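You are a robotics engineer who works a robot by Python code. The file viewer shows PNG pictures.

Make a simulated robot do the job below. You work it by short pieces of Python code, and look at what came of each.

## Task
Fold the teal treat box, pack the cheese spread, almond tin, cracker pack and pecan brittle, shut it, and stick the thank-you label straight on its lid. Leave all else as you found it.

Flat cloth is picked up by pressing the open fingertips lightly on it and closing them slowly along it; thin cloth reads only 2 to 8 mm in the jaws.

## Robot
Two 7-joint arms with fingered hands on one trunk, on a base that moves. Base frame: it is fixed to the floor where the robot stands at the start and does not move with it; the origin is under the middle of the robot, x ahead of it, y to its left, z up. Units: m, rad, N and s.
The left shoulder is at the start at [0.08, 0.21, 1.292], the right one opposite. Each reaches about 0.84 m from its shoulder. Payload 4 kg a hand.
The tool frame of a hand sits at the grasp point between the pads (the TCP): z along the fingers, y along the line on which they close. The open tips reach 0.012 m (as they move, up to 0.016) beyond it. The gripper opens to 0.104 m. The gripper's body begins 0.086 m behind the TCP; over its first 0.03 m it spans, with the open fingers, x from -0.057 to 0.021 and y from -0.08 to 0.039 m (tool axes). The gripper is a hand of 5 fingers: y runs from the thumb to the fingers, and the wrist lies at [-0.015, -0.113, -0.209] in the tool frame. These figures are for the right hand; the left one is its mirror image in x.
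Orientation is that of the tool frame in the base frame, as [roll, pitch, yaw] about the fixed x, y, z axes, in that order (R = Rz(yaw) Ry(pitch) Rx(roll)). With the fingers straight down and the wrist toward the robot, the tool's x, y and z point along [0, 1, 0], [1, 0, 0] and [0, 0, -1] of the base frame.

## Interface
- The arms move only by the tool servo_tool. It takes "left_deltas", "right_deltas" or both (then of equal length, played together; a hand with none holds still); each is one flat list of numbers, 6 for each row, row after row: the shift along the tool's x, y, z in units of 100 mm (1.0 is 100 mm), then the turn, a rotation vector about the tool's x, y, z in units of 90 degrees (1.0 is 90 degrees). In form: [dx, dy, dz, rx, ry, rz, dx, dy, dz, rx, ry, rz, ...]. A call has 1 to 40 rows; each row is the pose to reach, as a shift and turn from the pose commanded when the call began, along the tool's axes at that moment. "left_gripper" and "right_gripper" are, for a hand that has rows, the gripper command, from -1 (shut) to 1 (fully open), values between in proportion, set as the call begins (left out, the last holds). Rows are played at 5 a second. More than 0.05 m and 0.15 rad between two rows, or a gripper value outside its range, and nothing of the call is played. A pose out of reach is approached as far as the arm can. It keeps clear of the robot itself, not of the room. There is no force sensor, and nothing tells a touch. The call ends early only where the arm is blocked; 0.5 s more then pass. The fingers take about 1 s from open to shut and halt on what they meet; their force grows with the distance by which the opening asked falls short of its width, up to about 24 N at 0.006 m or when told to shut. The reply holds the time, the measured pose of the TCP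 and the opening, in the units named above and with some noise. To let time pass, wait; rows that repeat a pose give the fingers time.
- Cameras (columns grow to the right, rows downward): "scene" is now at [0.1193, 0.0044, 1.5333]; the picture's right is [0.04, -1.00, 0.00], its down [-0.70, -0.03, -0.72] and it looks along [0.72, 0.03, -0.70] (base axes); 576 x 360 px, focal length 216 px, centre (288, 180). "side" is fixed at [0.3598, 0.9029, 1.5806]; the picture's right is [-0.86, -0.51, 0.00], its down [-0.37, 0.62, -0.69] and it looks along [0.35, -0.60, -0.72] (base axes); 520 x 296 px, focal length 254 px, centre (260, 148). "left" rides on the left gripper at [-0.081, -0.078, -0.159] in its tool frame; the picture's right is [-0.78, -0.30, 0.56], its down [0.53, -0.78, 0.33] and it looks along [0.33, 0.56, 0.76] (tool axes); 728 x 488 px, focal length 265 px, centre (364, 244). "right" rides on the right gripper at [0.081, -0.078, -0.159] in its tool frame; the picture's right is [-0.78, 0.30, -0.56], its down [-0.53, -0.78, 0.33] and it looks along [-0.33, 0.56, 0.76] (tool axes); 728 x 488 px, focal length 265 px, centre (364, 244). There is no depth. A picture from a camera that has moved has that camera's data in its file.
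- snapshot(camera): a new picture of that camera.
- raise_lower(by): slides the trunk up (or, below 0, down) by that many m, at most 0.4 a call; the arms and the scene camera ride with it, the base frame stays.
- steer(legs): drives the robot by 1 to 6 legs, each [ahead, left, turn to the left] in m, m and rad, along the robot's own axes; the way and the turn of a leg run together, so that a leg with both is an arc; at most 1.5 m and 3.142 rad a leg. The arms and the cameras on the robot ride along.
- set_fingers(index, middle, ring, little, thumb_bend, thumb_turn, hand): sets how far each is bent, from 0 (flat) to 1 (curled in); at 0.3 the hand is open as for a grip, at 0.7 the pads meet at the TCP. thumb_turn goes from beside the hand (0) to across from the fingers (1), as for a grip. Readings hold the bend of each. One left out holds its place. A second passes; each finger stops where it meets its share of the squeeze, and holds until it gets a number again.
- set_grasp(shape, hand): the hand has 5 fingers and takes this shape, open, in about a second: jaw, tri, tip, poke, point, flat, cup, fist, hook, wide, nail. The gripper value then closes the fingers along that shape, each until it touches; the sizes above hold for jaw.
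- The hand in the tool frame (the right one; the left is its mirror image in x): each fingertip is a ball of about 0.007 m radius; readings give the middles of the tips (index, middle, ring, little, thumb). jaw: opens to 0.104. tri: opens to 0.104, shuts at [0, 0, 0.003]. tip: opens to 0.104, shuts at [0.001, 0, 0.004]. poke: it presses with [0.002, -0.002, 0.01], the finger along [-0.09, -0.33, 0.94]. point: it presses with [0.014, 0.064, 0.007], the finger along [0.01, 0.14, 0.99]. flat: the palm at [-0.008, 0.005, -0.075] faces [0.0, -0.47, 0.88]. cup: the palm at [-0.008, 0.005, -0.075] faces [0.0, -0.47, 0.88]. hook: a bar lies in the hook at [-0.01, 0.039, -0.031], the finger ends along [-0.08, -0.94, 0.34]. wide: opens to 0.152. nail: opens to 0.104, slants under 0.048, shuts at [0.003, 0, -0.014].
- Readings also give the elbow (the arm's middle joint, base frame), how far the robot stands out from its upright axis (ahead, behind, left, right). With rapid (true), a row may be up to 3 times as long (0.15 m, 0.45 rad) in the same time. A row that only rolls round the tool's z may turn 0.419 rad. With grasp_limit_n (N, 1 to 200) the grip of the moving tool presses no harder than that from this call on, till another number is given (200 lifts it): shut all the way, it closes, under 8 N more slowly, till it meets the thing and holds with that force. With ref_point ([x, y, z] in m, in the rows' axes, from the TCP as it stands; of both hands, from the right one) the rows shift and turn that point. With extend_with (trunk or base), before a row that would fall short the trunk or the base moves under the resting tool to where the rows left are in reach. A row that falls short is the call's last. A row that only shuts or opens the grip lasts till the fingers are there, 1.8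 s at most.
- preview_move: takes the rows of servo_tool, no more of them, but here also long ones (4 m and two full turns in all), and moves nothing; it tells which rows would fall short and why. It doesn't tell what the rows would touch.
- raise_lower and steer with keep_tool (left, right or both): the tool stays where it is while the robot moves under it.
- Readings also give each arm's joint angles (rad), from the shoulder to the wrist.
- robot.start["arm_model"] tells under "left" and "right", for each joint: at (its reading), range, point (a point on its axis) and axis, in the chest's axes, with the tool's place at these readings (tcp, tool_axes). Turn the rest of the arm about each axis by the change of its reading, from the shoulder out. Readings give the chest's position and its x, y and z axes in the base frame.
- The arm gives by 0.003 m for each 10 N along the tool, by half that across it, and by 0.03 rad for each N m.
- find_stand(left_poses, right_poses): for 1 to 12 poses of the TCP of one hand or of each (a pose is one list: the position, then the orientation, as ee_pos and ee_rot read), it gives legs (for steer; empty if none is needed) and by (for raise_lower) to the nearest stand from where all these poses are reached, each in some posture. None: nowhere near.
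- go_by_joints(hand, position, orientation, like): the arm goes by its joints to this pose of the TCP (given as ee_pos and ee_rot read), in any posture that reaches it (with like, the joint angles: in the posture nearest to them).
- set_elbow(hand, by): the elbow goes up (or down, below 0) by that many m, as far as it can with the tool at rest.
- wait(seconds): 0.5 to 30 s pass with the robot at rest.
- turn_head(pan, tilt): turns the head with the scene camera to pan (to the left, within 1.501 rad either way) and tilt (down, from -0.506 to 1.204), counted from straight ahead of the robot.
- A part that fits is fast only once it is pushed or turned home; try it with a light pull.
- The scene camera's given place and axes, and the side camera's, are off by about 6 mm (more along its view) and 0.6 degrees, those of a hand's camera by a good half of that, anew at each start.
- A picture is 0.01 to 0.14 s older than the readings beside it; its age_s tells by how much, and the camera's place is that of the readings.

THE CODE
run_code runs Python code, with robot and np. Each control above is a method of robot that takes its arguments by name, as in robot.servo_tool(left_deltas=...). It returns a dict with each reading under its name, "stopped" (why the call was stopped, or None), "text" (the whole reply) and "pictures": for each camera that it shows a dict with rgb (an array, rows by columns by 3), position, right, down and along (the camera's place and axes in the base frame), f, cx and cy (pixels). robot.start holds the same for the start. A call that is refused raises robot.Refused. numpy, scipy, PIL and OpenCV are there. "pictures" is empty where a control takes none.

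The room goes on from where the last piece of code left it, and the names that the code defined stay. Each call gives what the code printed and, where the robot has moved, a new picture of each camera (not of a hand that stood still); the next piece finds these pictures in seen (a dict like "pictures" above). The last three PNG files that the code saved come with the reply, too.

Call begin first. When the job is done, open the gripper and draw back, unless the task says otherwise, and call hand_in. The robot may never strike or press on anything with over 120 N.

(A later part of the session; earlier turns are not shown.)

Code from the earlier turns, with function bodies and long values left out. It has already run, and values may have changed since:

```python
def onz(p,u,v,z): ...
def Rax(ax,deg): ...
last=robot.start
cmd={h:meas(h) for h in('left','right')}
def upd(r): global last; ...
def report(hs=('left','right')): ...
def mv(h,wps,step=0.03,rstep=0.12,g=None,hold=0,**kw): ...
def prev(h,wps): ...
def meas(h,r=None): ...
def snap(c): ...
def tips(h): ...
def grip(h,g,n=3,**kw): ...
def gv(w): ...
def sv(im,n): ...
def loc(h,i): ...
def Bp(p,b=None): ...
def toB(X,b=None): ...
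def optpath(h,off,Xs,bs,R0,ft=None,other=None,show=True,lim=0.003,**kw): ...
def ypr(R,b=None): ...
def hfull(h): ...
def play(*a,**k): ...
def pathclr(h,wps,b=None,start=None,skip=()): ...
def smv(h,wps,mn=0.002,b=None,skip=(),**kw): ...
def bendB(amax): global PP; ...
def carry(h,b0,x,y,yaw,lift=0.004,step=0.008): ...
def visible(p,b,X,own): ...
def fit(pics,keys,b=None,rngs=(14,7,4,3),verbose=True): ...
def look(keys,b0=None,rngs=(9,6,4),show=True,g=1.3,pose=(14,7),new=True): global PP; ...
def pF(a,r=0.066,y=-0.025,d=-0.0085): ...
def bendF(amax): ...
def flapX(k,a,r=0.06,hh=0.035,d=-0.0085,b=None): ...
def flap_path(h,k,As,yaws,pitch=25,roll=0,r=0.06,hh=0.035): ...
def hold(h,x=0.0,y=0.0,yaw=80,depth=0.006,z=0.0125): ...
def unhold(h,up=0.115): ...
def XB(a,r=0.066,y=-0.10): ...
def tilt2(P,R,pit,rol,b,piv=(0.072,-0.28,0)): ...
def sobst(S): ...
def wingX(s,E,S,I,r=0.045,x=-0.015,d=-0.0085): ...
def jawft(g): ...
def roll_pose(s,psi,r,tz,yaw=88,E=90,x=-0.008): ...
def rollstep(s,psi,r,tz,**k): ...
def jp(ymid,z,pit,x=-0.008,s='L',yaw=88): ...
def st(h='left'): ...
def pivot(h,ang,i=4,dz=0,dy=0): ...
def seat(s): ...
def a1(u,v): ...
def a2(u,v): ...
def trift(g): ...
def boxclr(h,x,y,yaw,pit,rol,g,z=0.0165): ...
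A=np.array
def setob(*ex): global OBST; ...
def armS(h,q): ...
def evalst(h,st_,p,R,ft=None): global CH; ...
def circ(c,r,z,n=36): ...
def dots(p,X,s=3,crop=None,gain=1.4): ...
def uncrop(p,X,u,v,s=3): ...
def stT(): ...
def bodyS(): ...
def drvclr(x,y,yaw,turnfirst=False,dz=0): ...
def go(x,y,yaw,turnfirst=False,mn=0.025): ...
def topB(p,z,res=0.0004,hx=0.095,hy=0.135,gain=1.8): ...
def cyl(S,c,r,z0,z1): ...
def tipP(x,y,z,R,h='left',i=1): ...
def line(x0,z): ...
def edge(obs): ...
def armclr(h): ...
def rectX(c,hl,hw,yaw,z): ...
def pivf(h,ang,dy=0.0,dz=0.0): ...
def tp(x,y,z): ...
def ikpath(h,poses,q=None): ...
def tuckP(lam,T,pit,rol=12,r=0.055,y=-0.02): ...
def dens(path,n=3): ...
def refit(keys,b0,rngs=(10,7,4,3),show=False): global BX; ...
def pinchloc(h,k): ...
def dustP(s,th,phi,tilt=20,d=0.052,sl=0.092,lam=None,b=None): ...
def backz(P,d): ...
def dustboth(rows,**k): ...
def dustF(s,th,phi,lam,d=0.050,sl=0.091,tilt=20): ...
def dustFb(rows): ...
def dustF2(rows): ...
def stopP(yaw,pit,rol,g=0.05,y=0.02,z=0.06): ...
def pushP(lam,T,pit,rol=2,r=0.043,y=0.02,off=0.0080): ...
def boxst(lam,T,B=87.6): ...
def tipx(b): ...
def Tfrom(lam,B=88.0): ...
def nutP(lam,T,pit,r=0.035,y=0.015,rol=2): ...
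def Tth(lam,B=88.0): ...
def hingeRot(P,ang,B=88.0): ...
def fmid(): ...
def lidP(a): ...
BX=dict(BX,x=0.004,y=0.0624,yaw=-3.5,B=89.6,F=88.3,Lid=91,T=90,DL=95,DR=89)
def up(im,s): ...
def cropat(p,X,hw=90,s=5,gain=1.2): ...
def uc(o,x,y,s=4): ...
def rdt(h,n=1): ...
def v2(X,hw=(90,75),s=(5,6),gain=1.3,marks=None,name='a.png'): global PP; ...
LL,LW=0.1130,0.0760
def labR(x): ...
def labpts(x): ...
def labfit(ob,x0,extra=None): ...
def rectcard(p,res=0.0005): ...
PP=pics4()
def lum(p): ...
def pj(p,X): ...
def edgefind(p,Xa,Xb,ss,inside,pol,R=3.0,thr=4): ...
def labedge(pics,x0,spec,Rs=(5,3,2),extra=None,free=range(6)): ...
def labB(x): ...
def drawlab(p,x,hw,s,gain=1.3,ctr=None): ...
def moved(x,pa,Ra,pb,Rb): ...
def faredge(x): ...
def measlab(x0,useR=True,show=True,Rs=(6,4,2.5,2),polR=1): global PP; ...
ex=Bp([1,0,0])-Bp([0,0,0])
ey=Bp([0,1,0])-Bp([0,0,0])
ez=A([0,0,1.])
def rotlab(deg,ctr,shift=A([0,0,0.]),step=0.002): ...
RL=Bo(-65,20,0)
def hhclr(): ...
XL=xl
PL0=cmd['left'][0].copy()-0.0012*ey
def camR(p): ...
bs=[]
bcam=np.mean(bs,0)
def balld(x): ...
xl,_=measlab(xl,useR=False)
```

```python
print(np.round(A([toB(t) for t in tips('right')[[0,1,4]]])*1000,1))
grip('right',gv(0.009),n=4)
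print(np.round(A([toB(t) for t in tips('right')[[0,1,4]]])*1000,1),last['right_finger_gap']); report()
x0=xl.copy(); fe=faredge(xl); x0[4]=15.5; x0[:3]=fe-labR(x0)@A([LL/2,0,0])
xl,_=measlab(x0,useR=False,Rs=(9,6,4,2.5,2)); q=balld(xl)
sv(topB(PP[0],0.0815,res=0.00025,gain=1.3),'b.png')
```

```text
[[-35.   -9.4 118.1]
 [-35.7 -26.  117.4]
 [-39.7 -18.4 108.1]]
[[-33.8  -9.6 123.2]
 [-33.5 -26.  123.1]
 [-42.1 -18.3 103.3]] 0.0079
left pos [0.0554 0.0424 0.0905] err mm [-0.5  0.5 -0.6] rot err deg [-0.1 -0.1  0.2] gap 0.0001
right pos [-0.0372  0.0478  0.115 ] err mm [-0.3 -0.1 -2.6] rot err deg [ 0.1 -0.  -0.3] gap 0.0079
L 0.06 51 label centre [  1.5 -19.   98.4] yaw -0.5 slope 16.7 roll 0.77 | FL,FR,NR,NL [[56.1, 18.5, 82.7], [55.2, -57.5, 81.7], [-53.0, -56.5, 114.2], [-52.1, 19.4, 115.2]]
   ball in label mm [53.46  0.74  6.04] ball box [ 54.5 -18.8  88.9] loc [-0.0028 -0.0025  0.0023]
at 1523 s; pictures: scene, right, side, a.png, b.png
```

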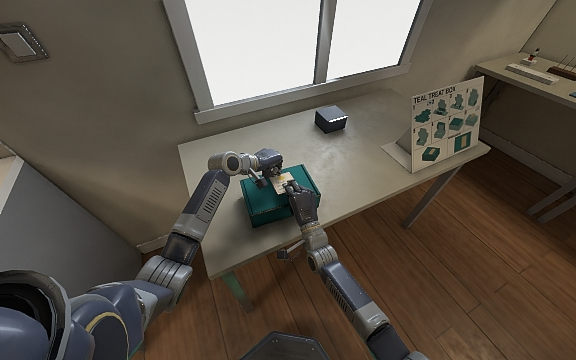

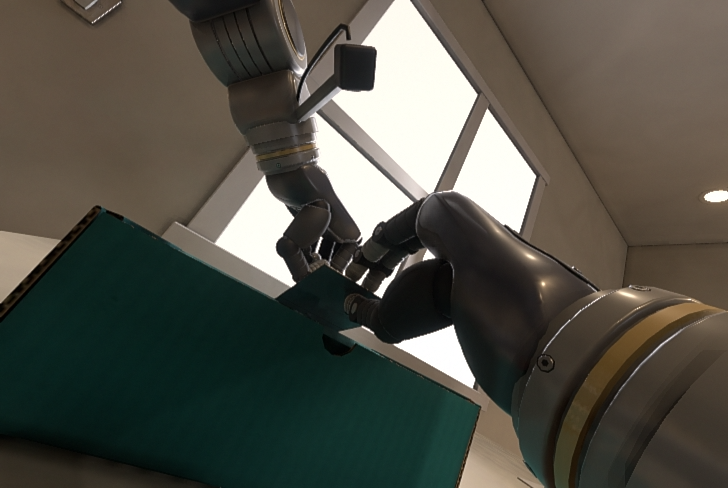

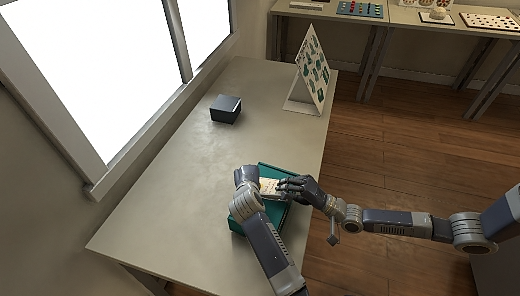

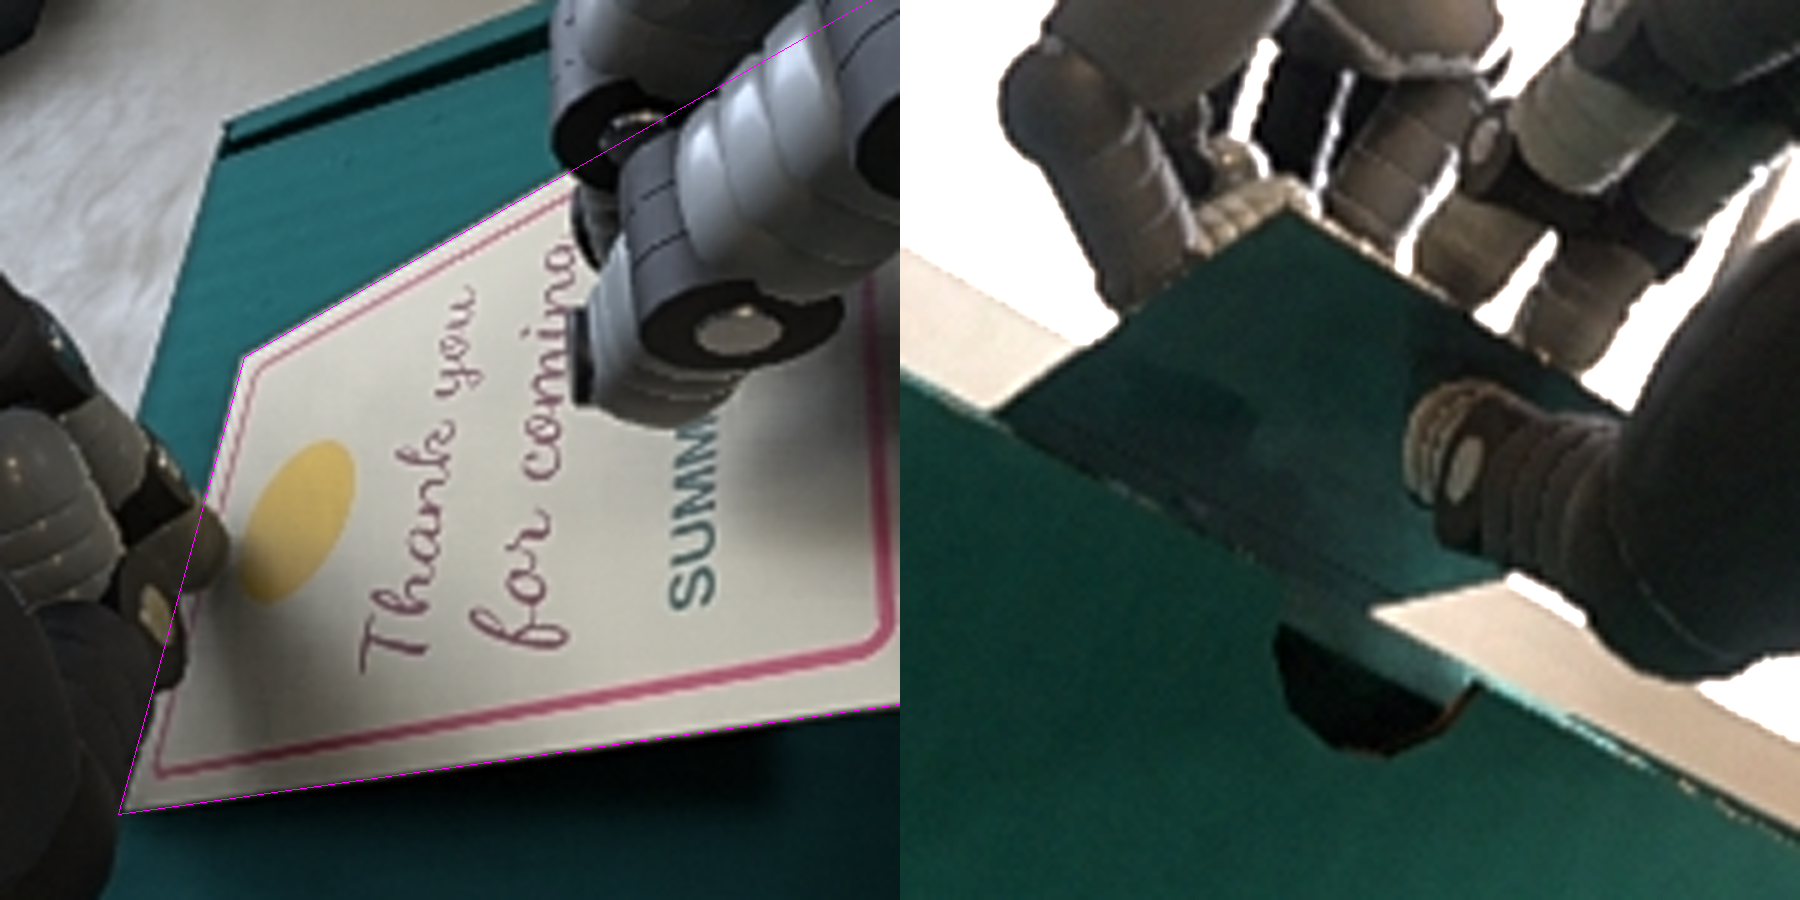

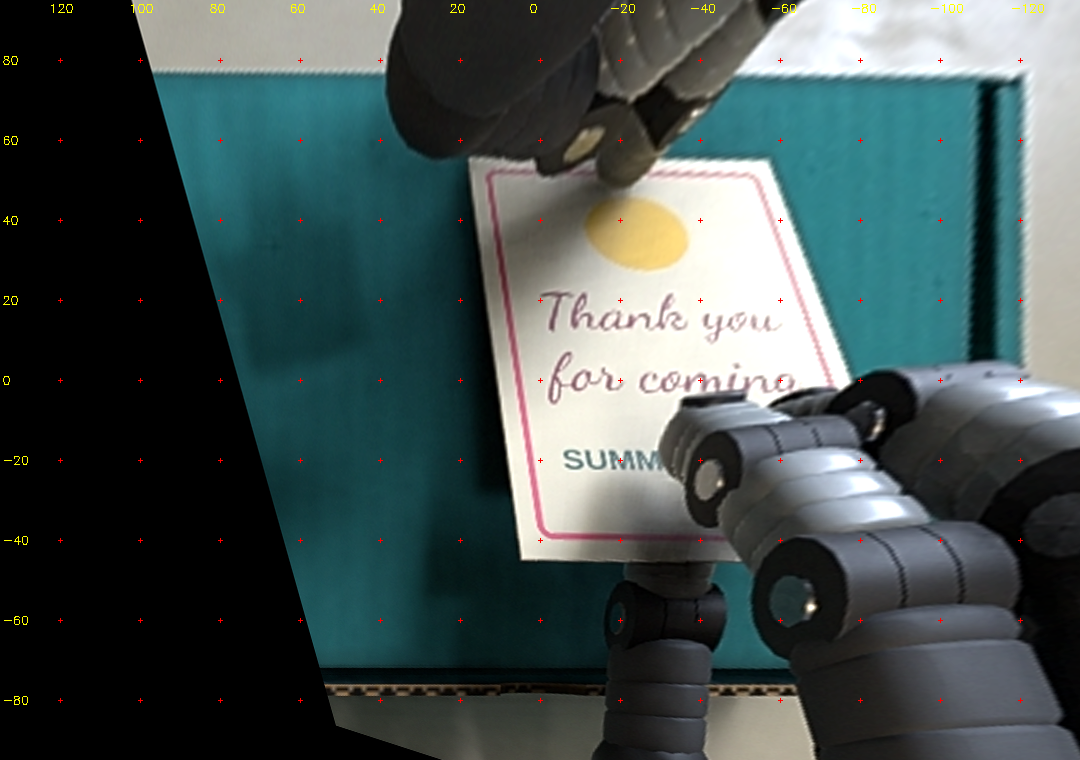

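```python
pa,Ra=cmd['right'][0].copy(),cmd['right'][1].copy()
lt=loc('right',4); T0=pa+Ra@lt
w=[]
for f in (0.25,0.5,0.75,1.0):
    Rn=Ra@Rax(A([1.,0,0]),0) 
    Rn=Rax(ey,14*f)@Ra
    w.append((T0+A([0,0,-0.005*f])-0.002*f*ex-Rn@lt,Rn))
print([ypr(q[1]) for q in w]); print(pathclr('right',w)); prev('right',w)
r=mv('right',w,step=0.003,rstep=0.03,hold=1)
print(np.round(A([toB(t) for t in tips('right')[[0,1,4]]])*1000,1))
x0=xl.copy(); fe=faredge(xl); x0[4]=13.8; x0[:3]=fe-labR(x0)@A([LL/2,0,0])
xl,_=measlab(x0,useR=False,Rs=(9,6,4,2.5,2)); q=balld(xl)
sv(topB(PP[0],0.0815,res=0.00025,gain=1.3),'b.png')
```

```text
[[1, 71, 0], [0, 67, 0], [0, 64, 0], [0, 60, 0]]
(np.float64(0.0049979503838756935), (0, 8, 'thumb2', 'box'), np.float64(0.05075624940300687))
every row is in reach
right fingertips at the last pose, as now bent (base frame): [[0.55, 0.491, 0.915], [0.553, 0.474, 0.915], [0.489, 0.448, 0.939], [0.485, 0.435, 0.939], [0.54, 0.48, 0.898]]
right pos [-0.0364  0.0469  0.1102] err mm [-0.3 -0.9 -1.6] rot err deg [-0.2 -0.2 -0.2] gap 0.0104
[[-30.4  -9.9 117. ]
 [-30.9 -26.8 117.8]
 [-43.1 -17.8  98.9]]
L 0.39 36 label centre [  0.4 -16.8  95.1] yaw 0.16 slope 17.61 roll 1.89 | FL,FR,NR,NL [[54.6, 21.3, 79.2], [54.0, -54.6, 76.8], [-53.7, -54.9, 111.0], [-53.2, 21.1, 113.4]]
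   ball in label mm [52.53 -1.98 10.5 ] ball box [ 53.7 -19.   89.2] loc [-0.0024 -0.0014  0.0026]
at 1527 s; pictures: scene, right, side, a.png, b.png
```

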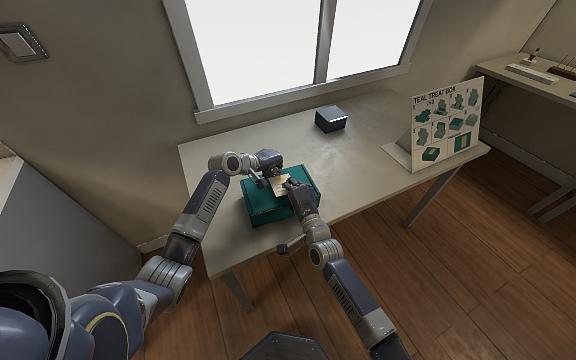

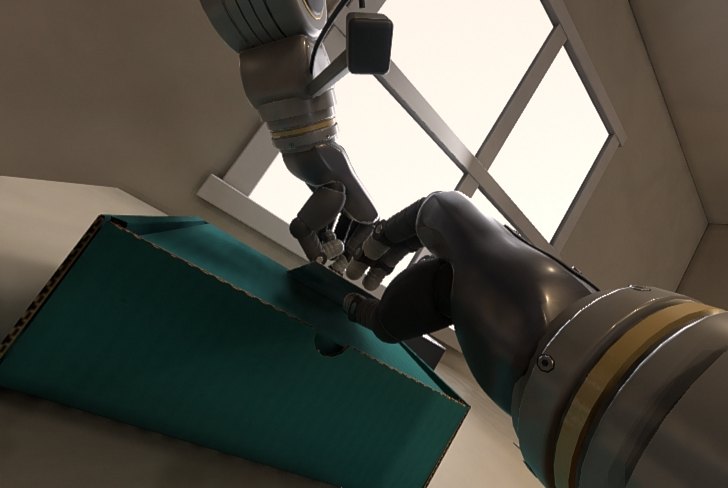

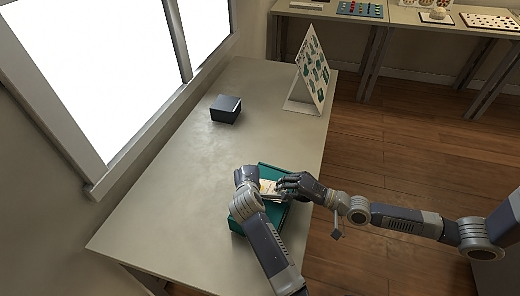

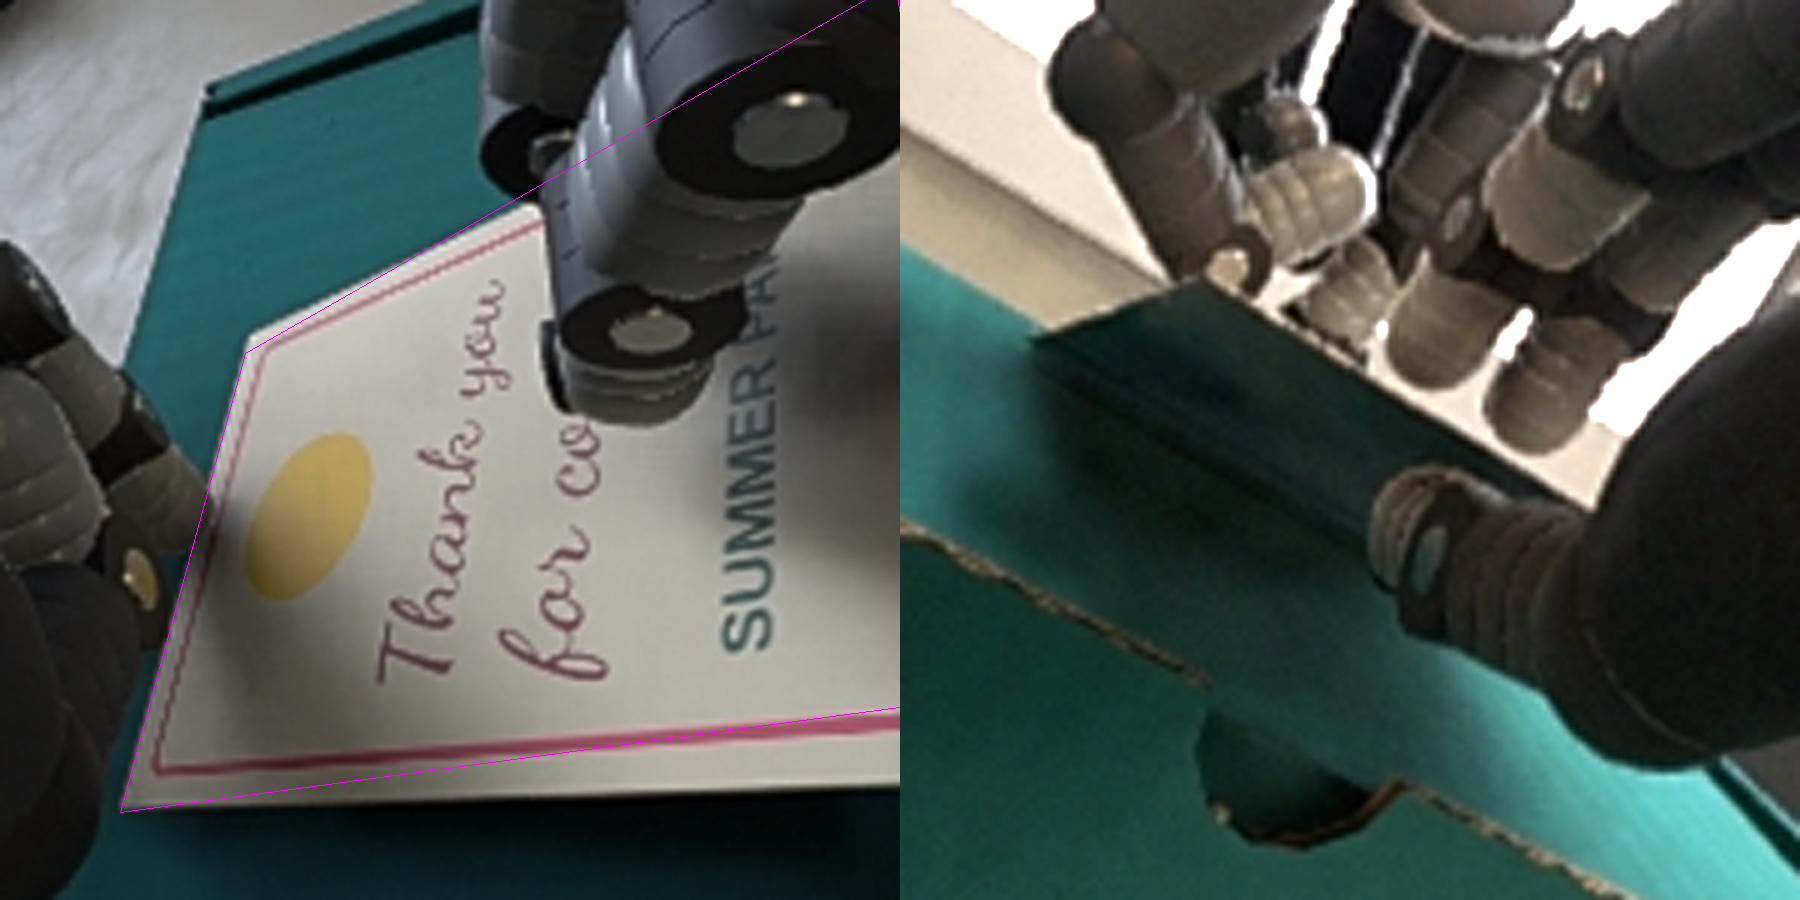

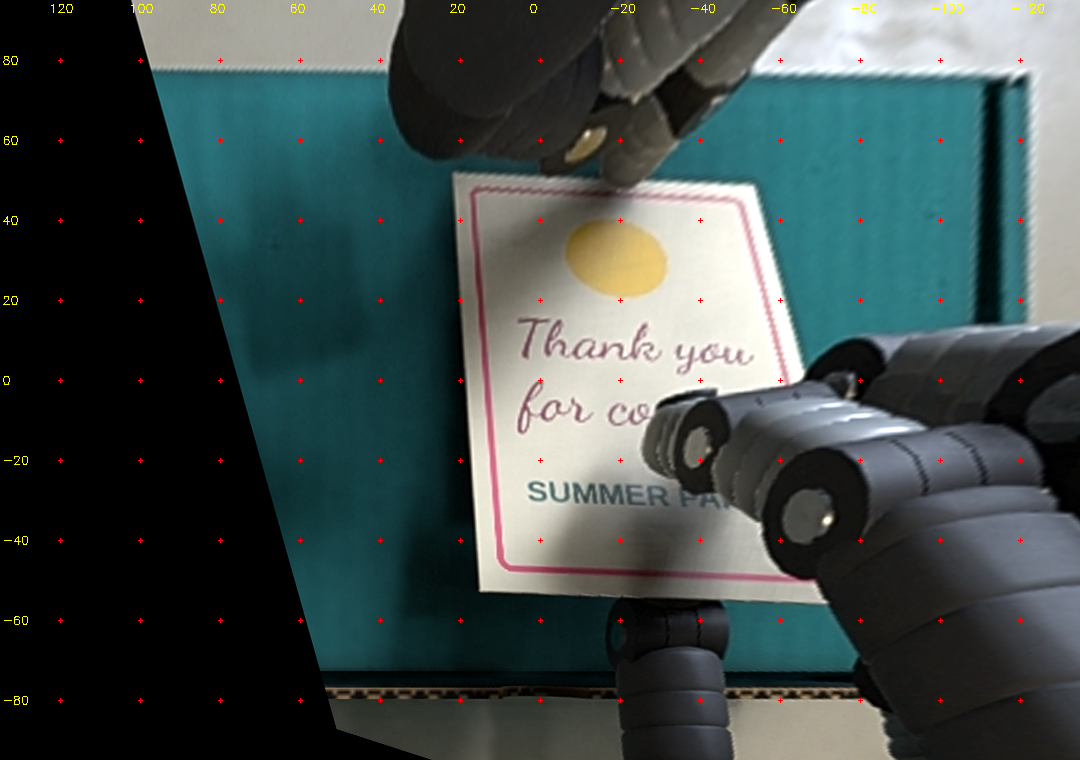

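```python
r=mv('left',[(cmd['left'][0]+0.004*ez+0.001*ex,RL),(cmd['left'][0]+0.022*ez+0.004*ex+0.012*ey,RL)],step=0.004,hold=1)
x0=xl.copy(); x0[3:]=[BX['yaw']-2.3,13.5,0.3]; x0[:3]=Bp([0.0505,-0.016,0.082])-labR(x0)@A([LL/2,0,0])
spL=dict(pol=-1,rng=[(0.04,0.97),(0.06,0.97),(0.04,0.45),(0.06,0.45)])
xl,_=measlab(x0,useR=False,Rs=(9,6,4,2.5,2))
print(np.round(A([toB(t) for t in tips('right')[[0,1,4]]])*1000,1))
sv(topB(PP[0],0.0815,res=0.00025,gain=1.3),'b.png')
```

```text
left pos [0.0592 0.0543 0.1134] err mm [-1.4  0.6  0.3] rot err deg [-0.1 -0.1  0.2] gap 0.0001
L 0.09 68 label centre [ -4.5 -14.5  97.3] yaw -1.87 slope 14.87 roll 0.33 | FL,FR,NR,NL [[51.3, 21.7, 83.1], [48.7, -54.2, 82.6], [-60.4, -50.7, 111.6], [-57.8, 25.3, 112.1]]
[[-30.3  -9.8 117. ]
 [-30.8 -26.7 117.8]
 [-43.  -17.7  98.9]]
at 1529 s; pictures: scene, left, side, a.png, b.png
```

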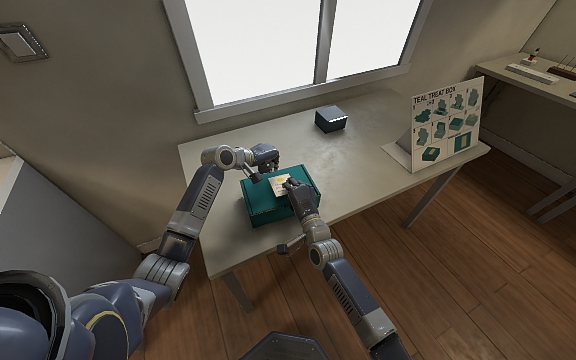

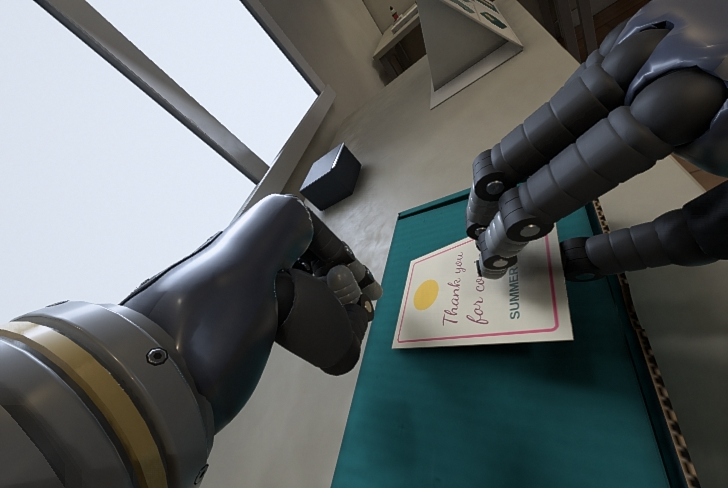

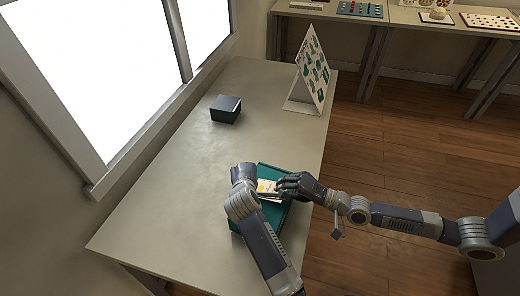

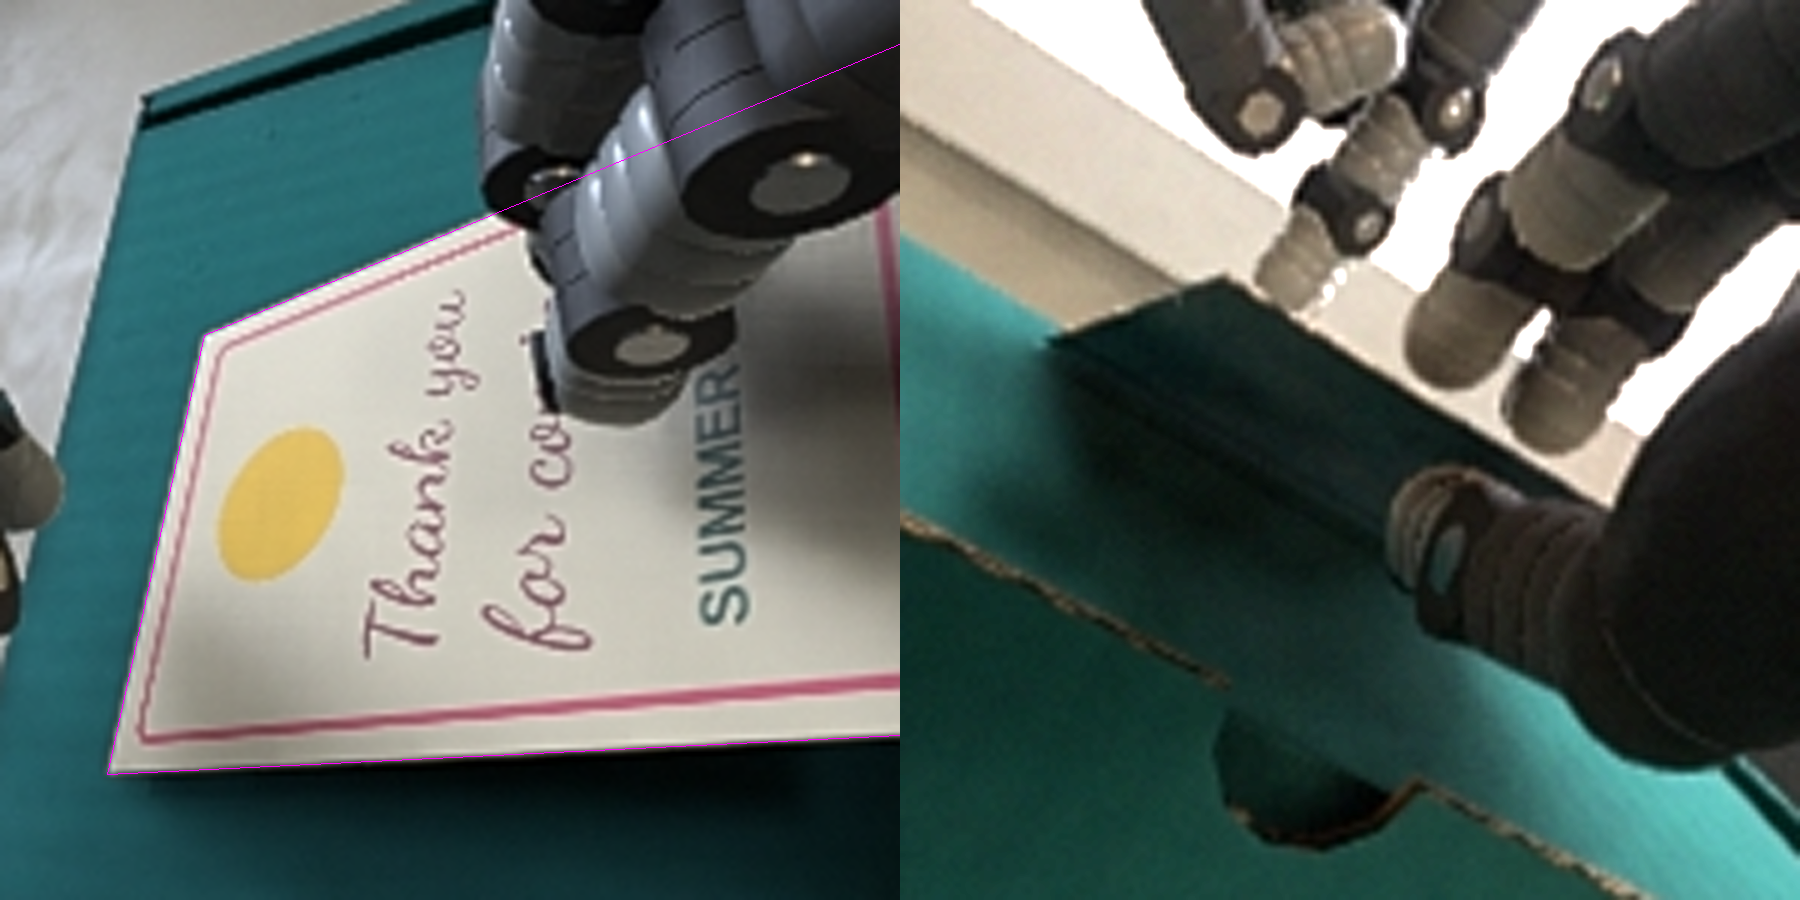

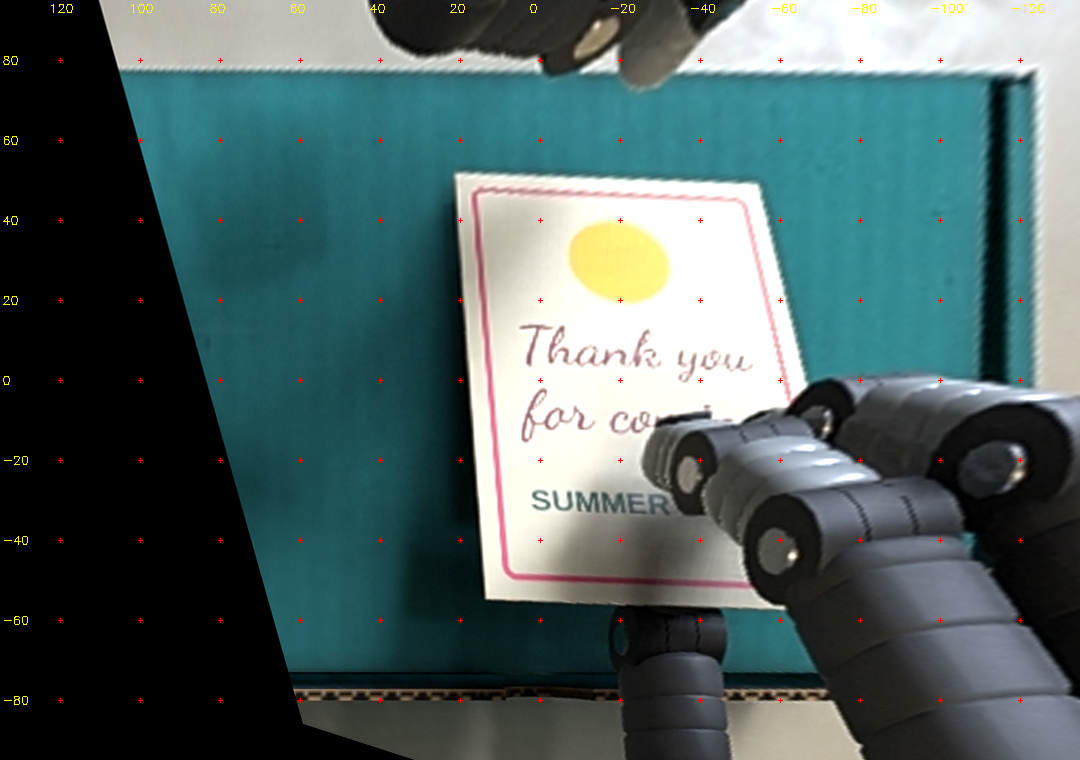

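```python
def boxoff(p):
    z=0.0815; ctr=Bp([0,0,z]); out={}
    f=edgefind(p,Bp([0.0775,0.08,z]),Bp([0.0775,-0.105,z]),np.arange(0,1,0.02),ctr,1,R=6,thr=15)
    P=A([toB(onz(p,*q[1],z)) for q in f])
    m=np.abs(P[:,0]-np.median(P[:,0]))<0.001
    for i in range(3):
        c=np.polyfit(P[m,1],P[m,0],1); m=np.abs(P[:,0]-np.polyval(c,P[:,1]))<0.0004
    nb=m.sum()
    f=edgefind(p,Bp([0.07,-0.1205,z]),Bp([0.0,-0.1205,z]),np.arange(0,1,0.05),ctr,1,R=4,thr=15)
    Q=A([toB(onz(p,*q[1],z)) for q in f])
    dy=np.median(Q[:,1])+0.1205 if len(Q) else 0
    yaw=-np.degrees(np.arctan(c[0]))
    return c[1]-0.0775,dy-np.radians(yaw)*0.04,yaw,nb,len(Q)
def rel(x):
    dx,dy,yaw,nb,nq=boxoff(PP[0])
    fe=faredge(x)
    p=PP[0]; uv=pj(p,[fe])[0]; fe2=toB(onz(p,*uv,0.0815)); fe=toB(fe)
    print('   box off',round(dx*1000,1),round(dy*1000,1),round(yaw,2),nb,nq,'| far edge rel (fit)',round((fe[0]-dx)*1000,1),round((fe[1]-dy)*1000,1),'z',round(fe[2]*1000,1),' (on lid)',round((fe2[0]-dx)*1000,1),round((fe2[1]-dy)*1000,1),'yaw',round(x[3]-BX['yaw']-yaw,2))
    return A([fe[0]-dx,fe[1]-dy,fe[2]]),A([fe2[0]-dx,fe2[1]-dy]),x[3]-BX['yaw']-yaw
rel(xl)
r=mv('right',[(cmd['right'][0]+0.004*ex,cmd['right'][1])],step=0.001,hold=1)
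xl,_=measlab(xl,useR=False,Rs=(9,6,4,2.5,2)); rel(xl)
print(np.round(A([toB(t) for t in tips('right')[[0,1,4]]])*1000,1))
```

```text
box off 0.4 -4.0 -0.12 44 20 | far edge rel (fit) 49.6 -12.3 z 82.8  (on lid) 50.7 -13.1 yaw -1.74
right pos [-0.0325  0.0479  0.1091] err mm [-0.4  0.4 -2.7] rot err deg [-0.2 -0.2 -0.1] gap 0.0104
L 0.08 68 label centre [ -1.  -14.7  97.6] yaw -1.36 slope 14.86 roll 0.36 | FL,FR,NR,NL [[54.5, 21.9, 83.3], [52.6, -54.0, 82.8], [-56.6, -51.4, 111.8], [-54.7, 24.5, 112.3]]
   box off 0.4 -4.1 -0.15 43 20 | far edge rel (fit) 53.1 -12.0 z 83.1  (on lid) 54.4 -12.9 yaw -1.21
[[-26.7  -8.6 115.8]
 [-27.2 -25.5 116.6]
 [-39.4 -16.5  97.7]]
at 1531 s; pictures: scene, right, side, a.png
```

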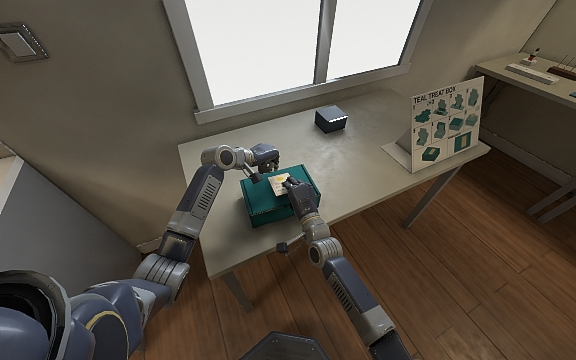

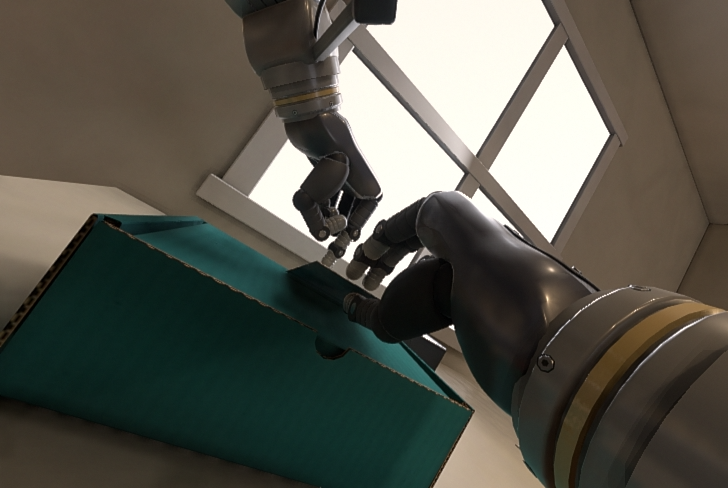

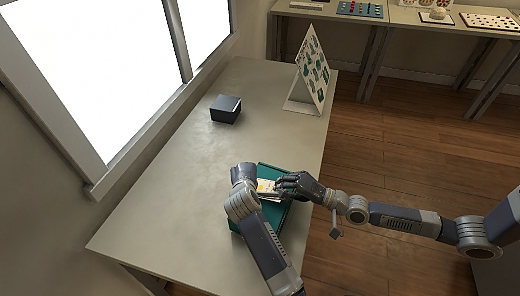

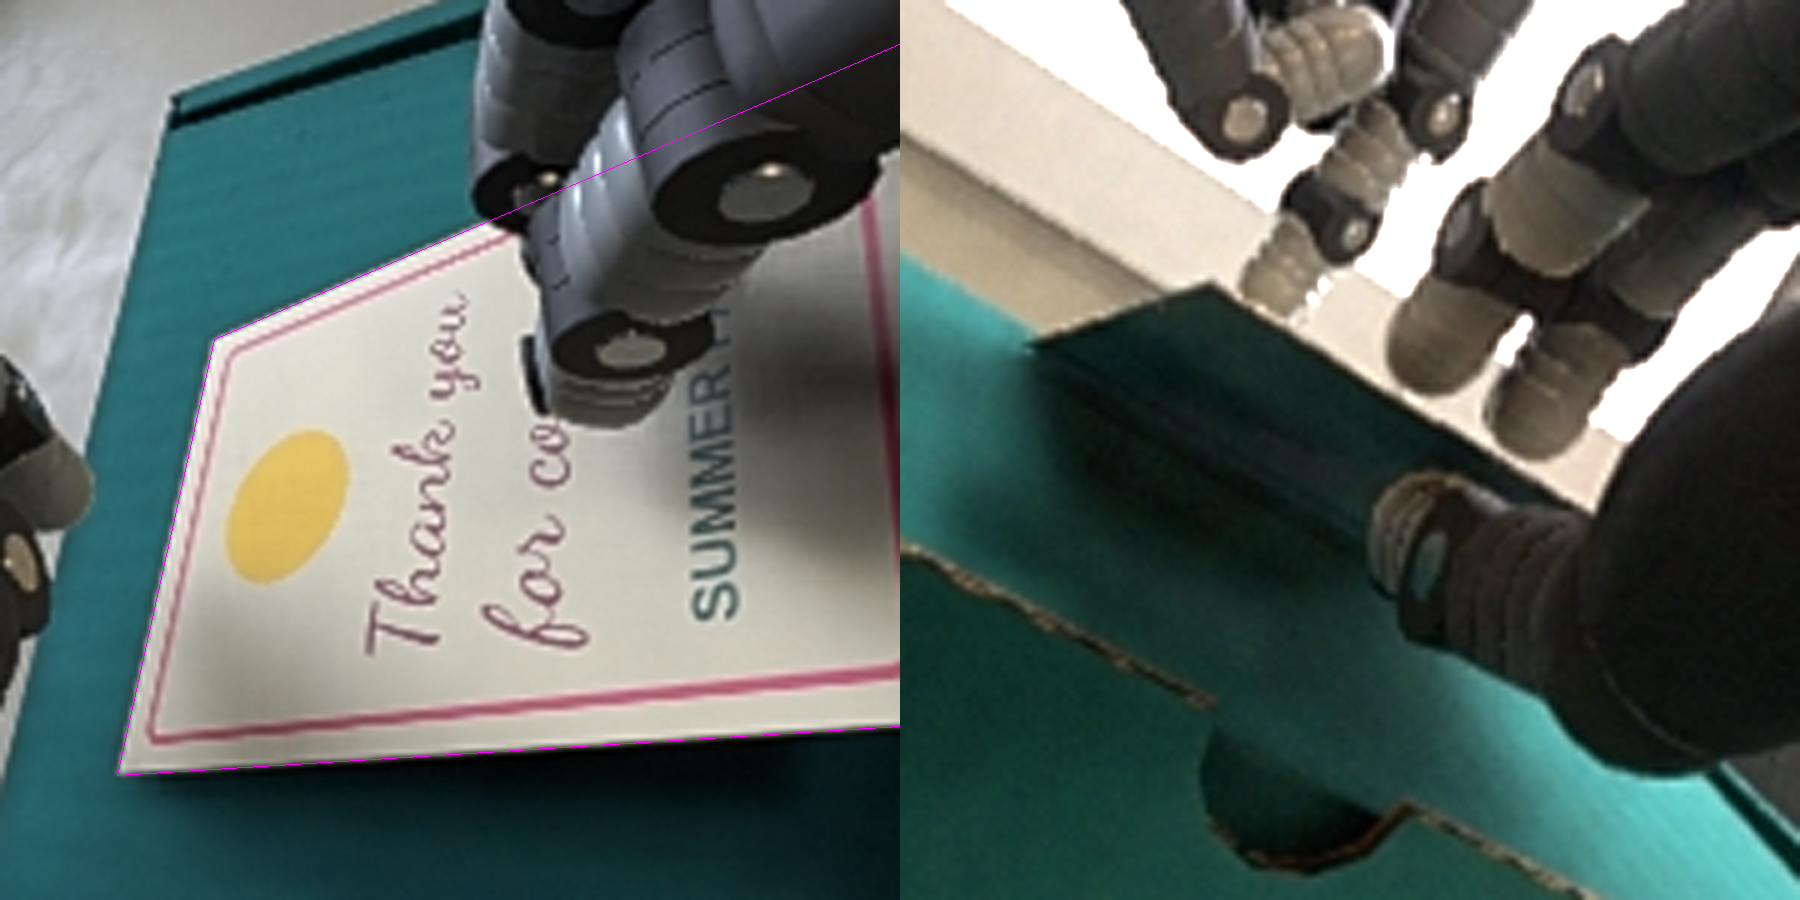

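```python
pa,Ra=cmd['right'][0].copy(),cmd['right'][1].copy()
lt=loc('right',4); T0=pa+Ra@lt
w=[]
for f in (0.25,0.5,0.75,1.0):
    Rn=Rax(ey,-14*f)@Ra
    w.append((T0+A([0,0,0.006*f])+0.002*f*ex-Rn@lt,Rn))
r=mv('right',w,step=0.003,rstep=0.03,hold=1)
grip('right',-1,n=4,grasp_limit_n=4)
t,b=rdt('right'); print(b,np.round(t[[0,1,4]]*1000,1).tolist(),last['right_finger_gap'])
print(np.round(A([toB(t) for t in tips('right')[[0,1,4]]])*1000,1))
x0=xl.copy(); fe=faredge(xl)+0.002*ex; x0[4]=19; x0[:3]=fe-labR(x0)@A([LL/2,0,0])
xl,_=measlab(x0,useR=False,Rs=(14,10,6,4,2.5,2)); rel(xl)
sv(topB(PP[0],0.0815,res=0.00025,gain=1.3),'b.png')
```

```text
right pos [-0.0329  0.0485  0.1155] err mm [-0.   1.  -2.9] rot err deg [ 0.1  0.2 -0.1] gap 0.0104
[0.7  0.7  0.99 0.99 0.7  1.  ] [[8.5, 5.3, 3.9], [-7.7, 4.7, 4.4], [0.1, -7.3, 3.5]] 0.0
[[-30.8  -7.7 119.6]
 [-30.3 -23.9 118.9]
 [-34.6 -16.1 107.6]]
L 0.09 67 label centre [  0.8 -15.2 102.9] yaw -2.85 slope 19.68 roll -1.16 | FL,FR,NR,NL [[55.6, 20.2, 83.2], [52.4, -55.8, 84.6], [-53.9, -50.5, 122.7], [-50.7, 25.4, 121.2]]
   box off 0.4 -4.0 -0.16 42 20 | far edge rel (fit) 53.6 -13.8 z 83.9  (on lid) 55.5 -15.2 yaw -2.69
at 1536 s; pictures: scene, right, side, a.png, b.png
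```

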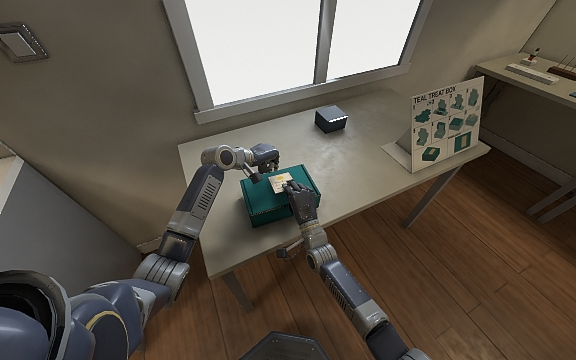

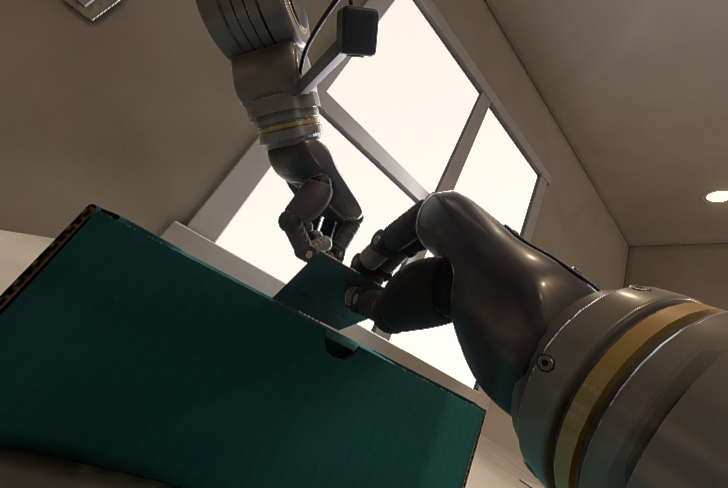

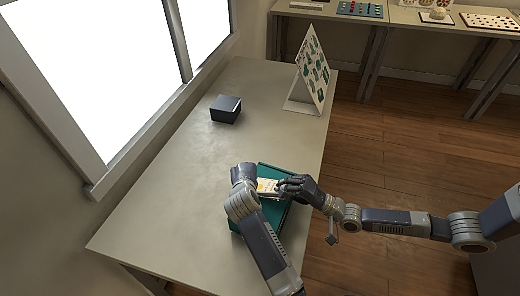

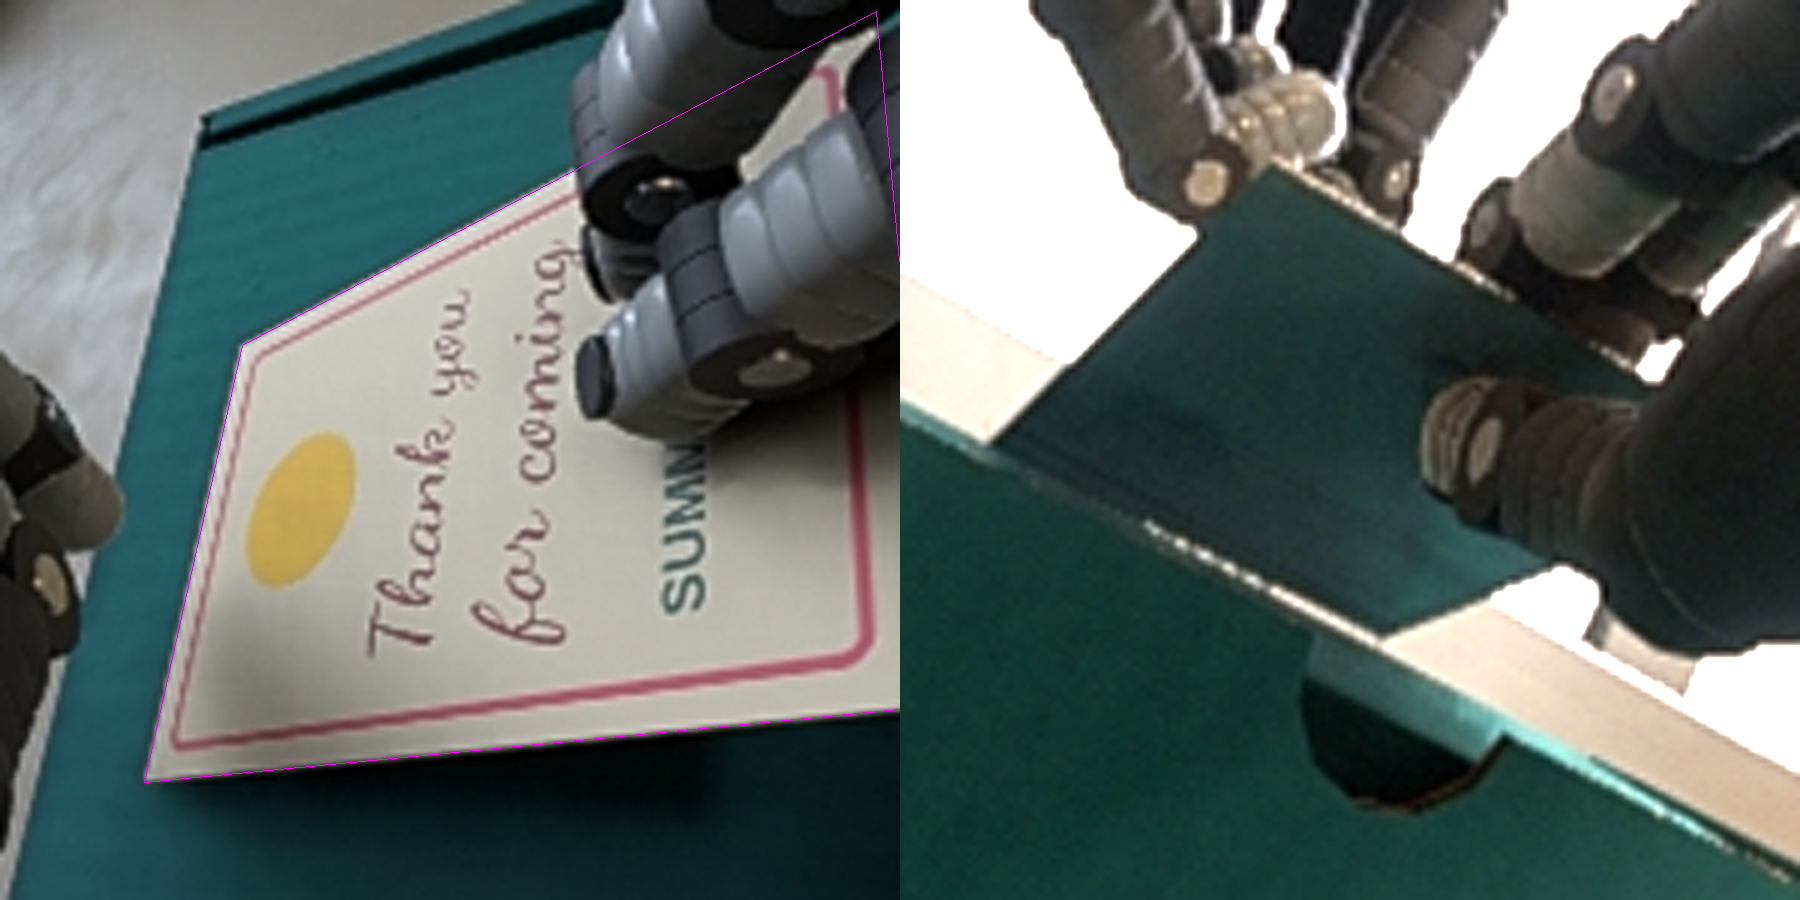

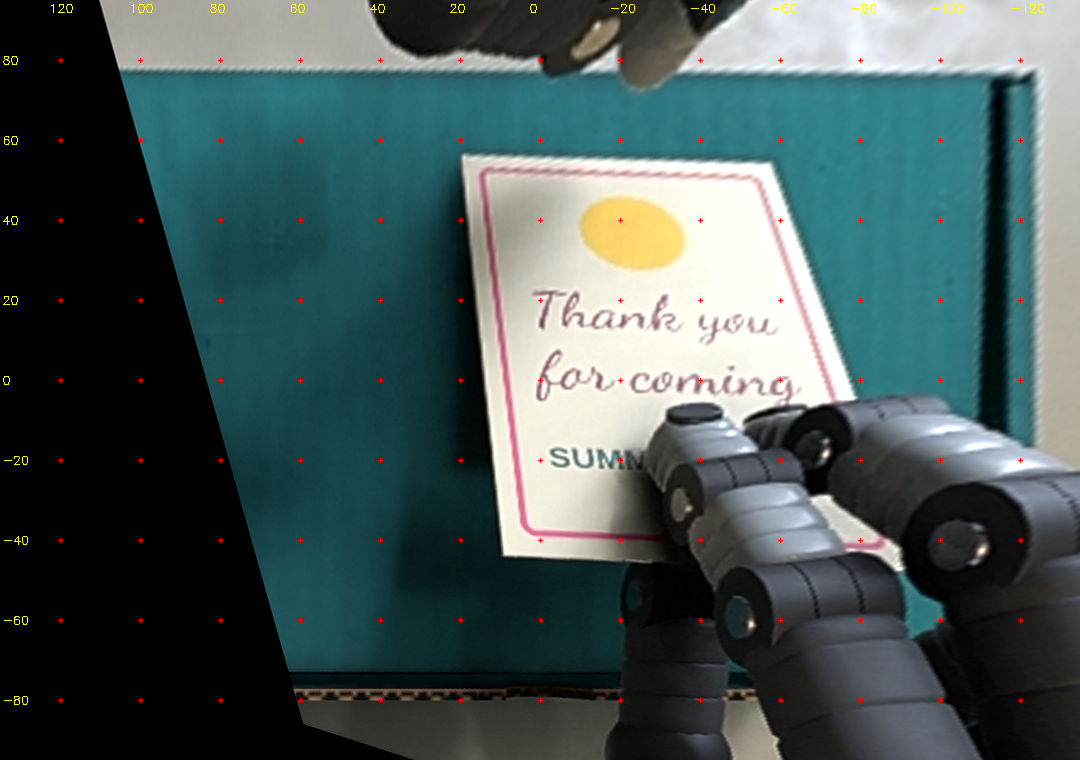

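```python
r=rotlab(2.6,faredge(xl),shift=0.0042*ex-0.0042*ey,step=0.0015)
x0=xl.copy(); fe=faredge(xl)+0.0042*ex-0.0042*ey; x0[3]+=2.6; x0[:3]=fe-labR(x0)@A([LL/2,0,0])
xl,_=measlab(x0,useR=False,Rs=(10,6,4,2.5,2)); rel(xl)
print(np.round(A([toB(t) for t in tips('right')[[0,1,4]]])*1000,1))
sv(topB(PP[0],0.0815,res=0.00025,gain=1.3),'b.png')
```

```text
right pos [-0.0295  0.0391  0.1165] err mm [-0.3  0.  -1.9] rot err deg [ 0.3 -0.1 -0.2] gap 0.0
L 0.06 68 label centre [  4.8 -21.4 103.9] yaw -0.06 slope 20.14 roll -0.87 | FL,FR,NR,NL [[57.7, 16.6, 83.9], [58.0, -59.4, 85.0], [-48.1, -59.3, 123.9], [-48.4, 16.7, 122.9]]
   box off 0.4 -4.0 -0.15 43 20 | far edge rel (fit) 57.4 -17.4 z 84.5  (on lid) 59.9 -19.3 yaw 0.09
[[-27.2 -16.7 120.5]
 [-26.  -32.9 119.7]
 [-30.6 -25.2 108.4]]
at 1538 s; pictures: scene, right, side, a.png, b.png
```

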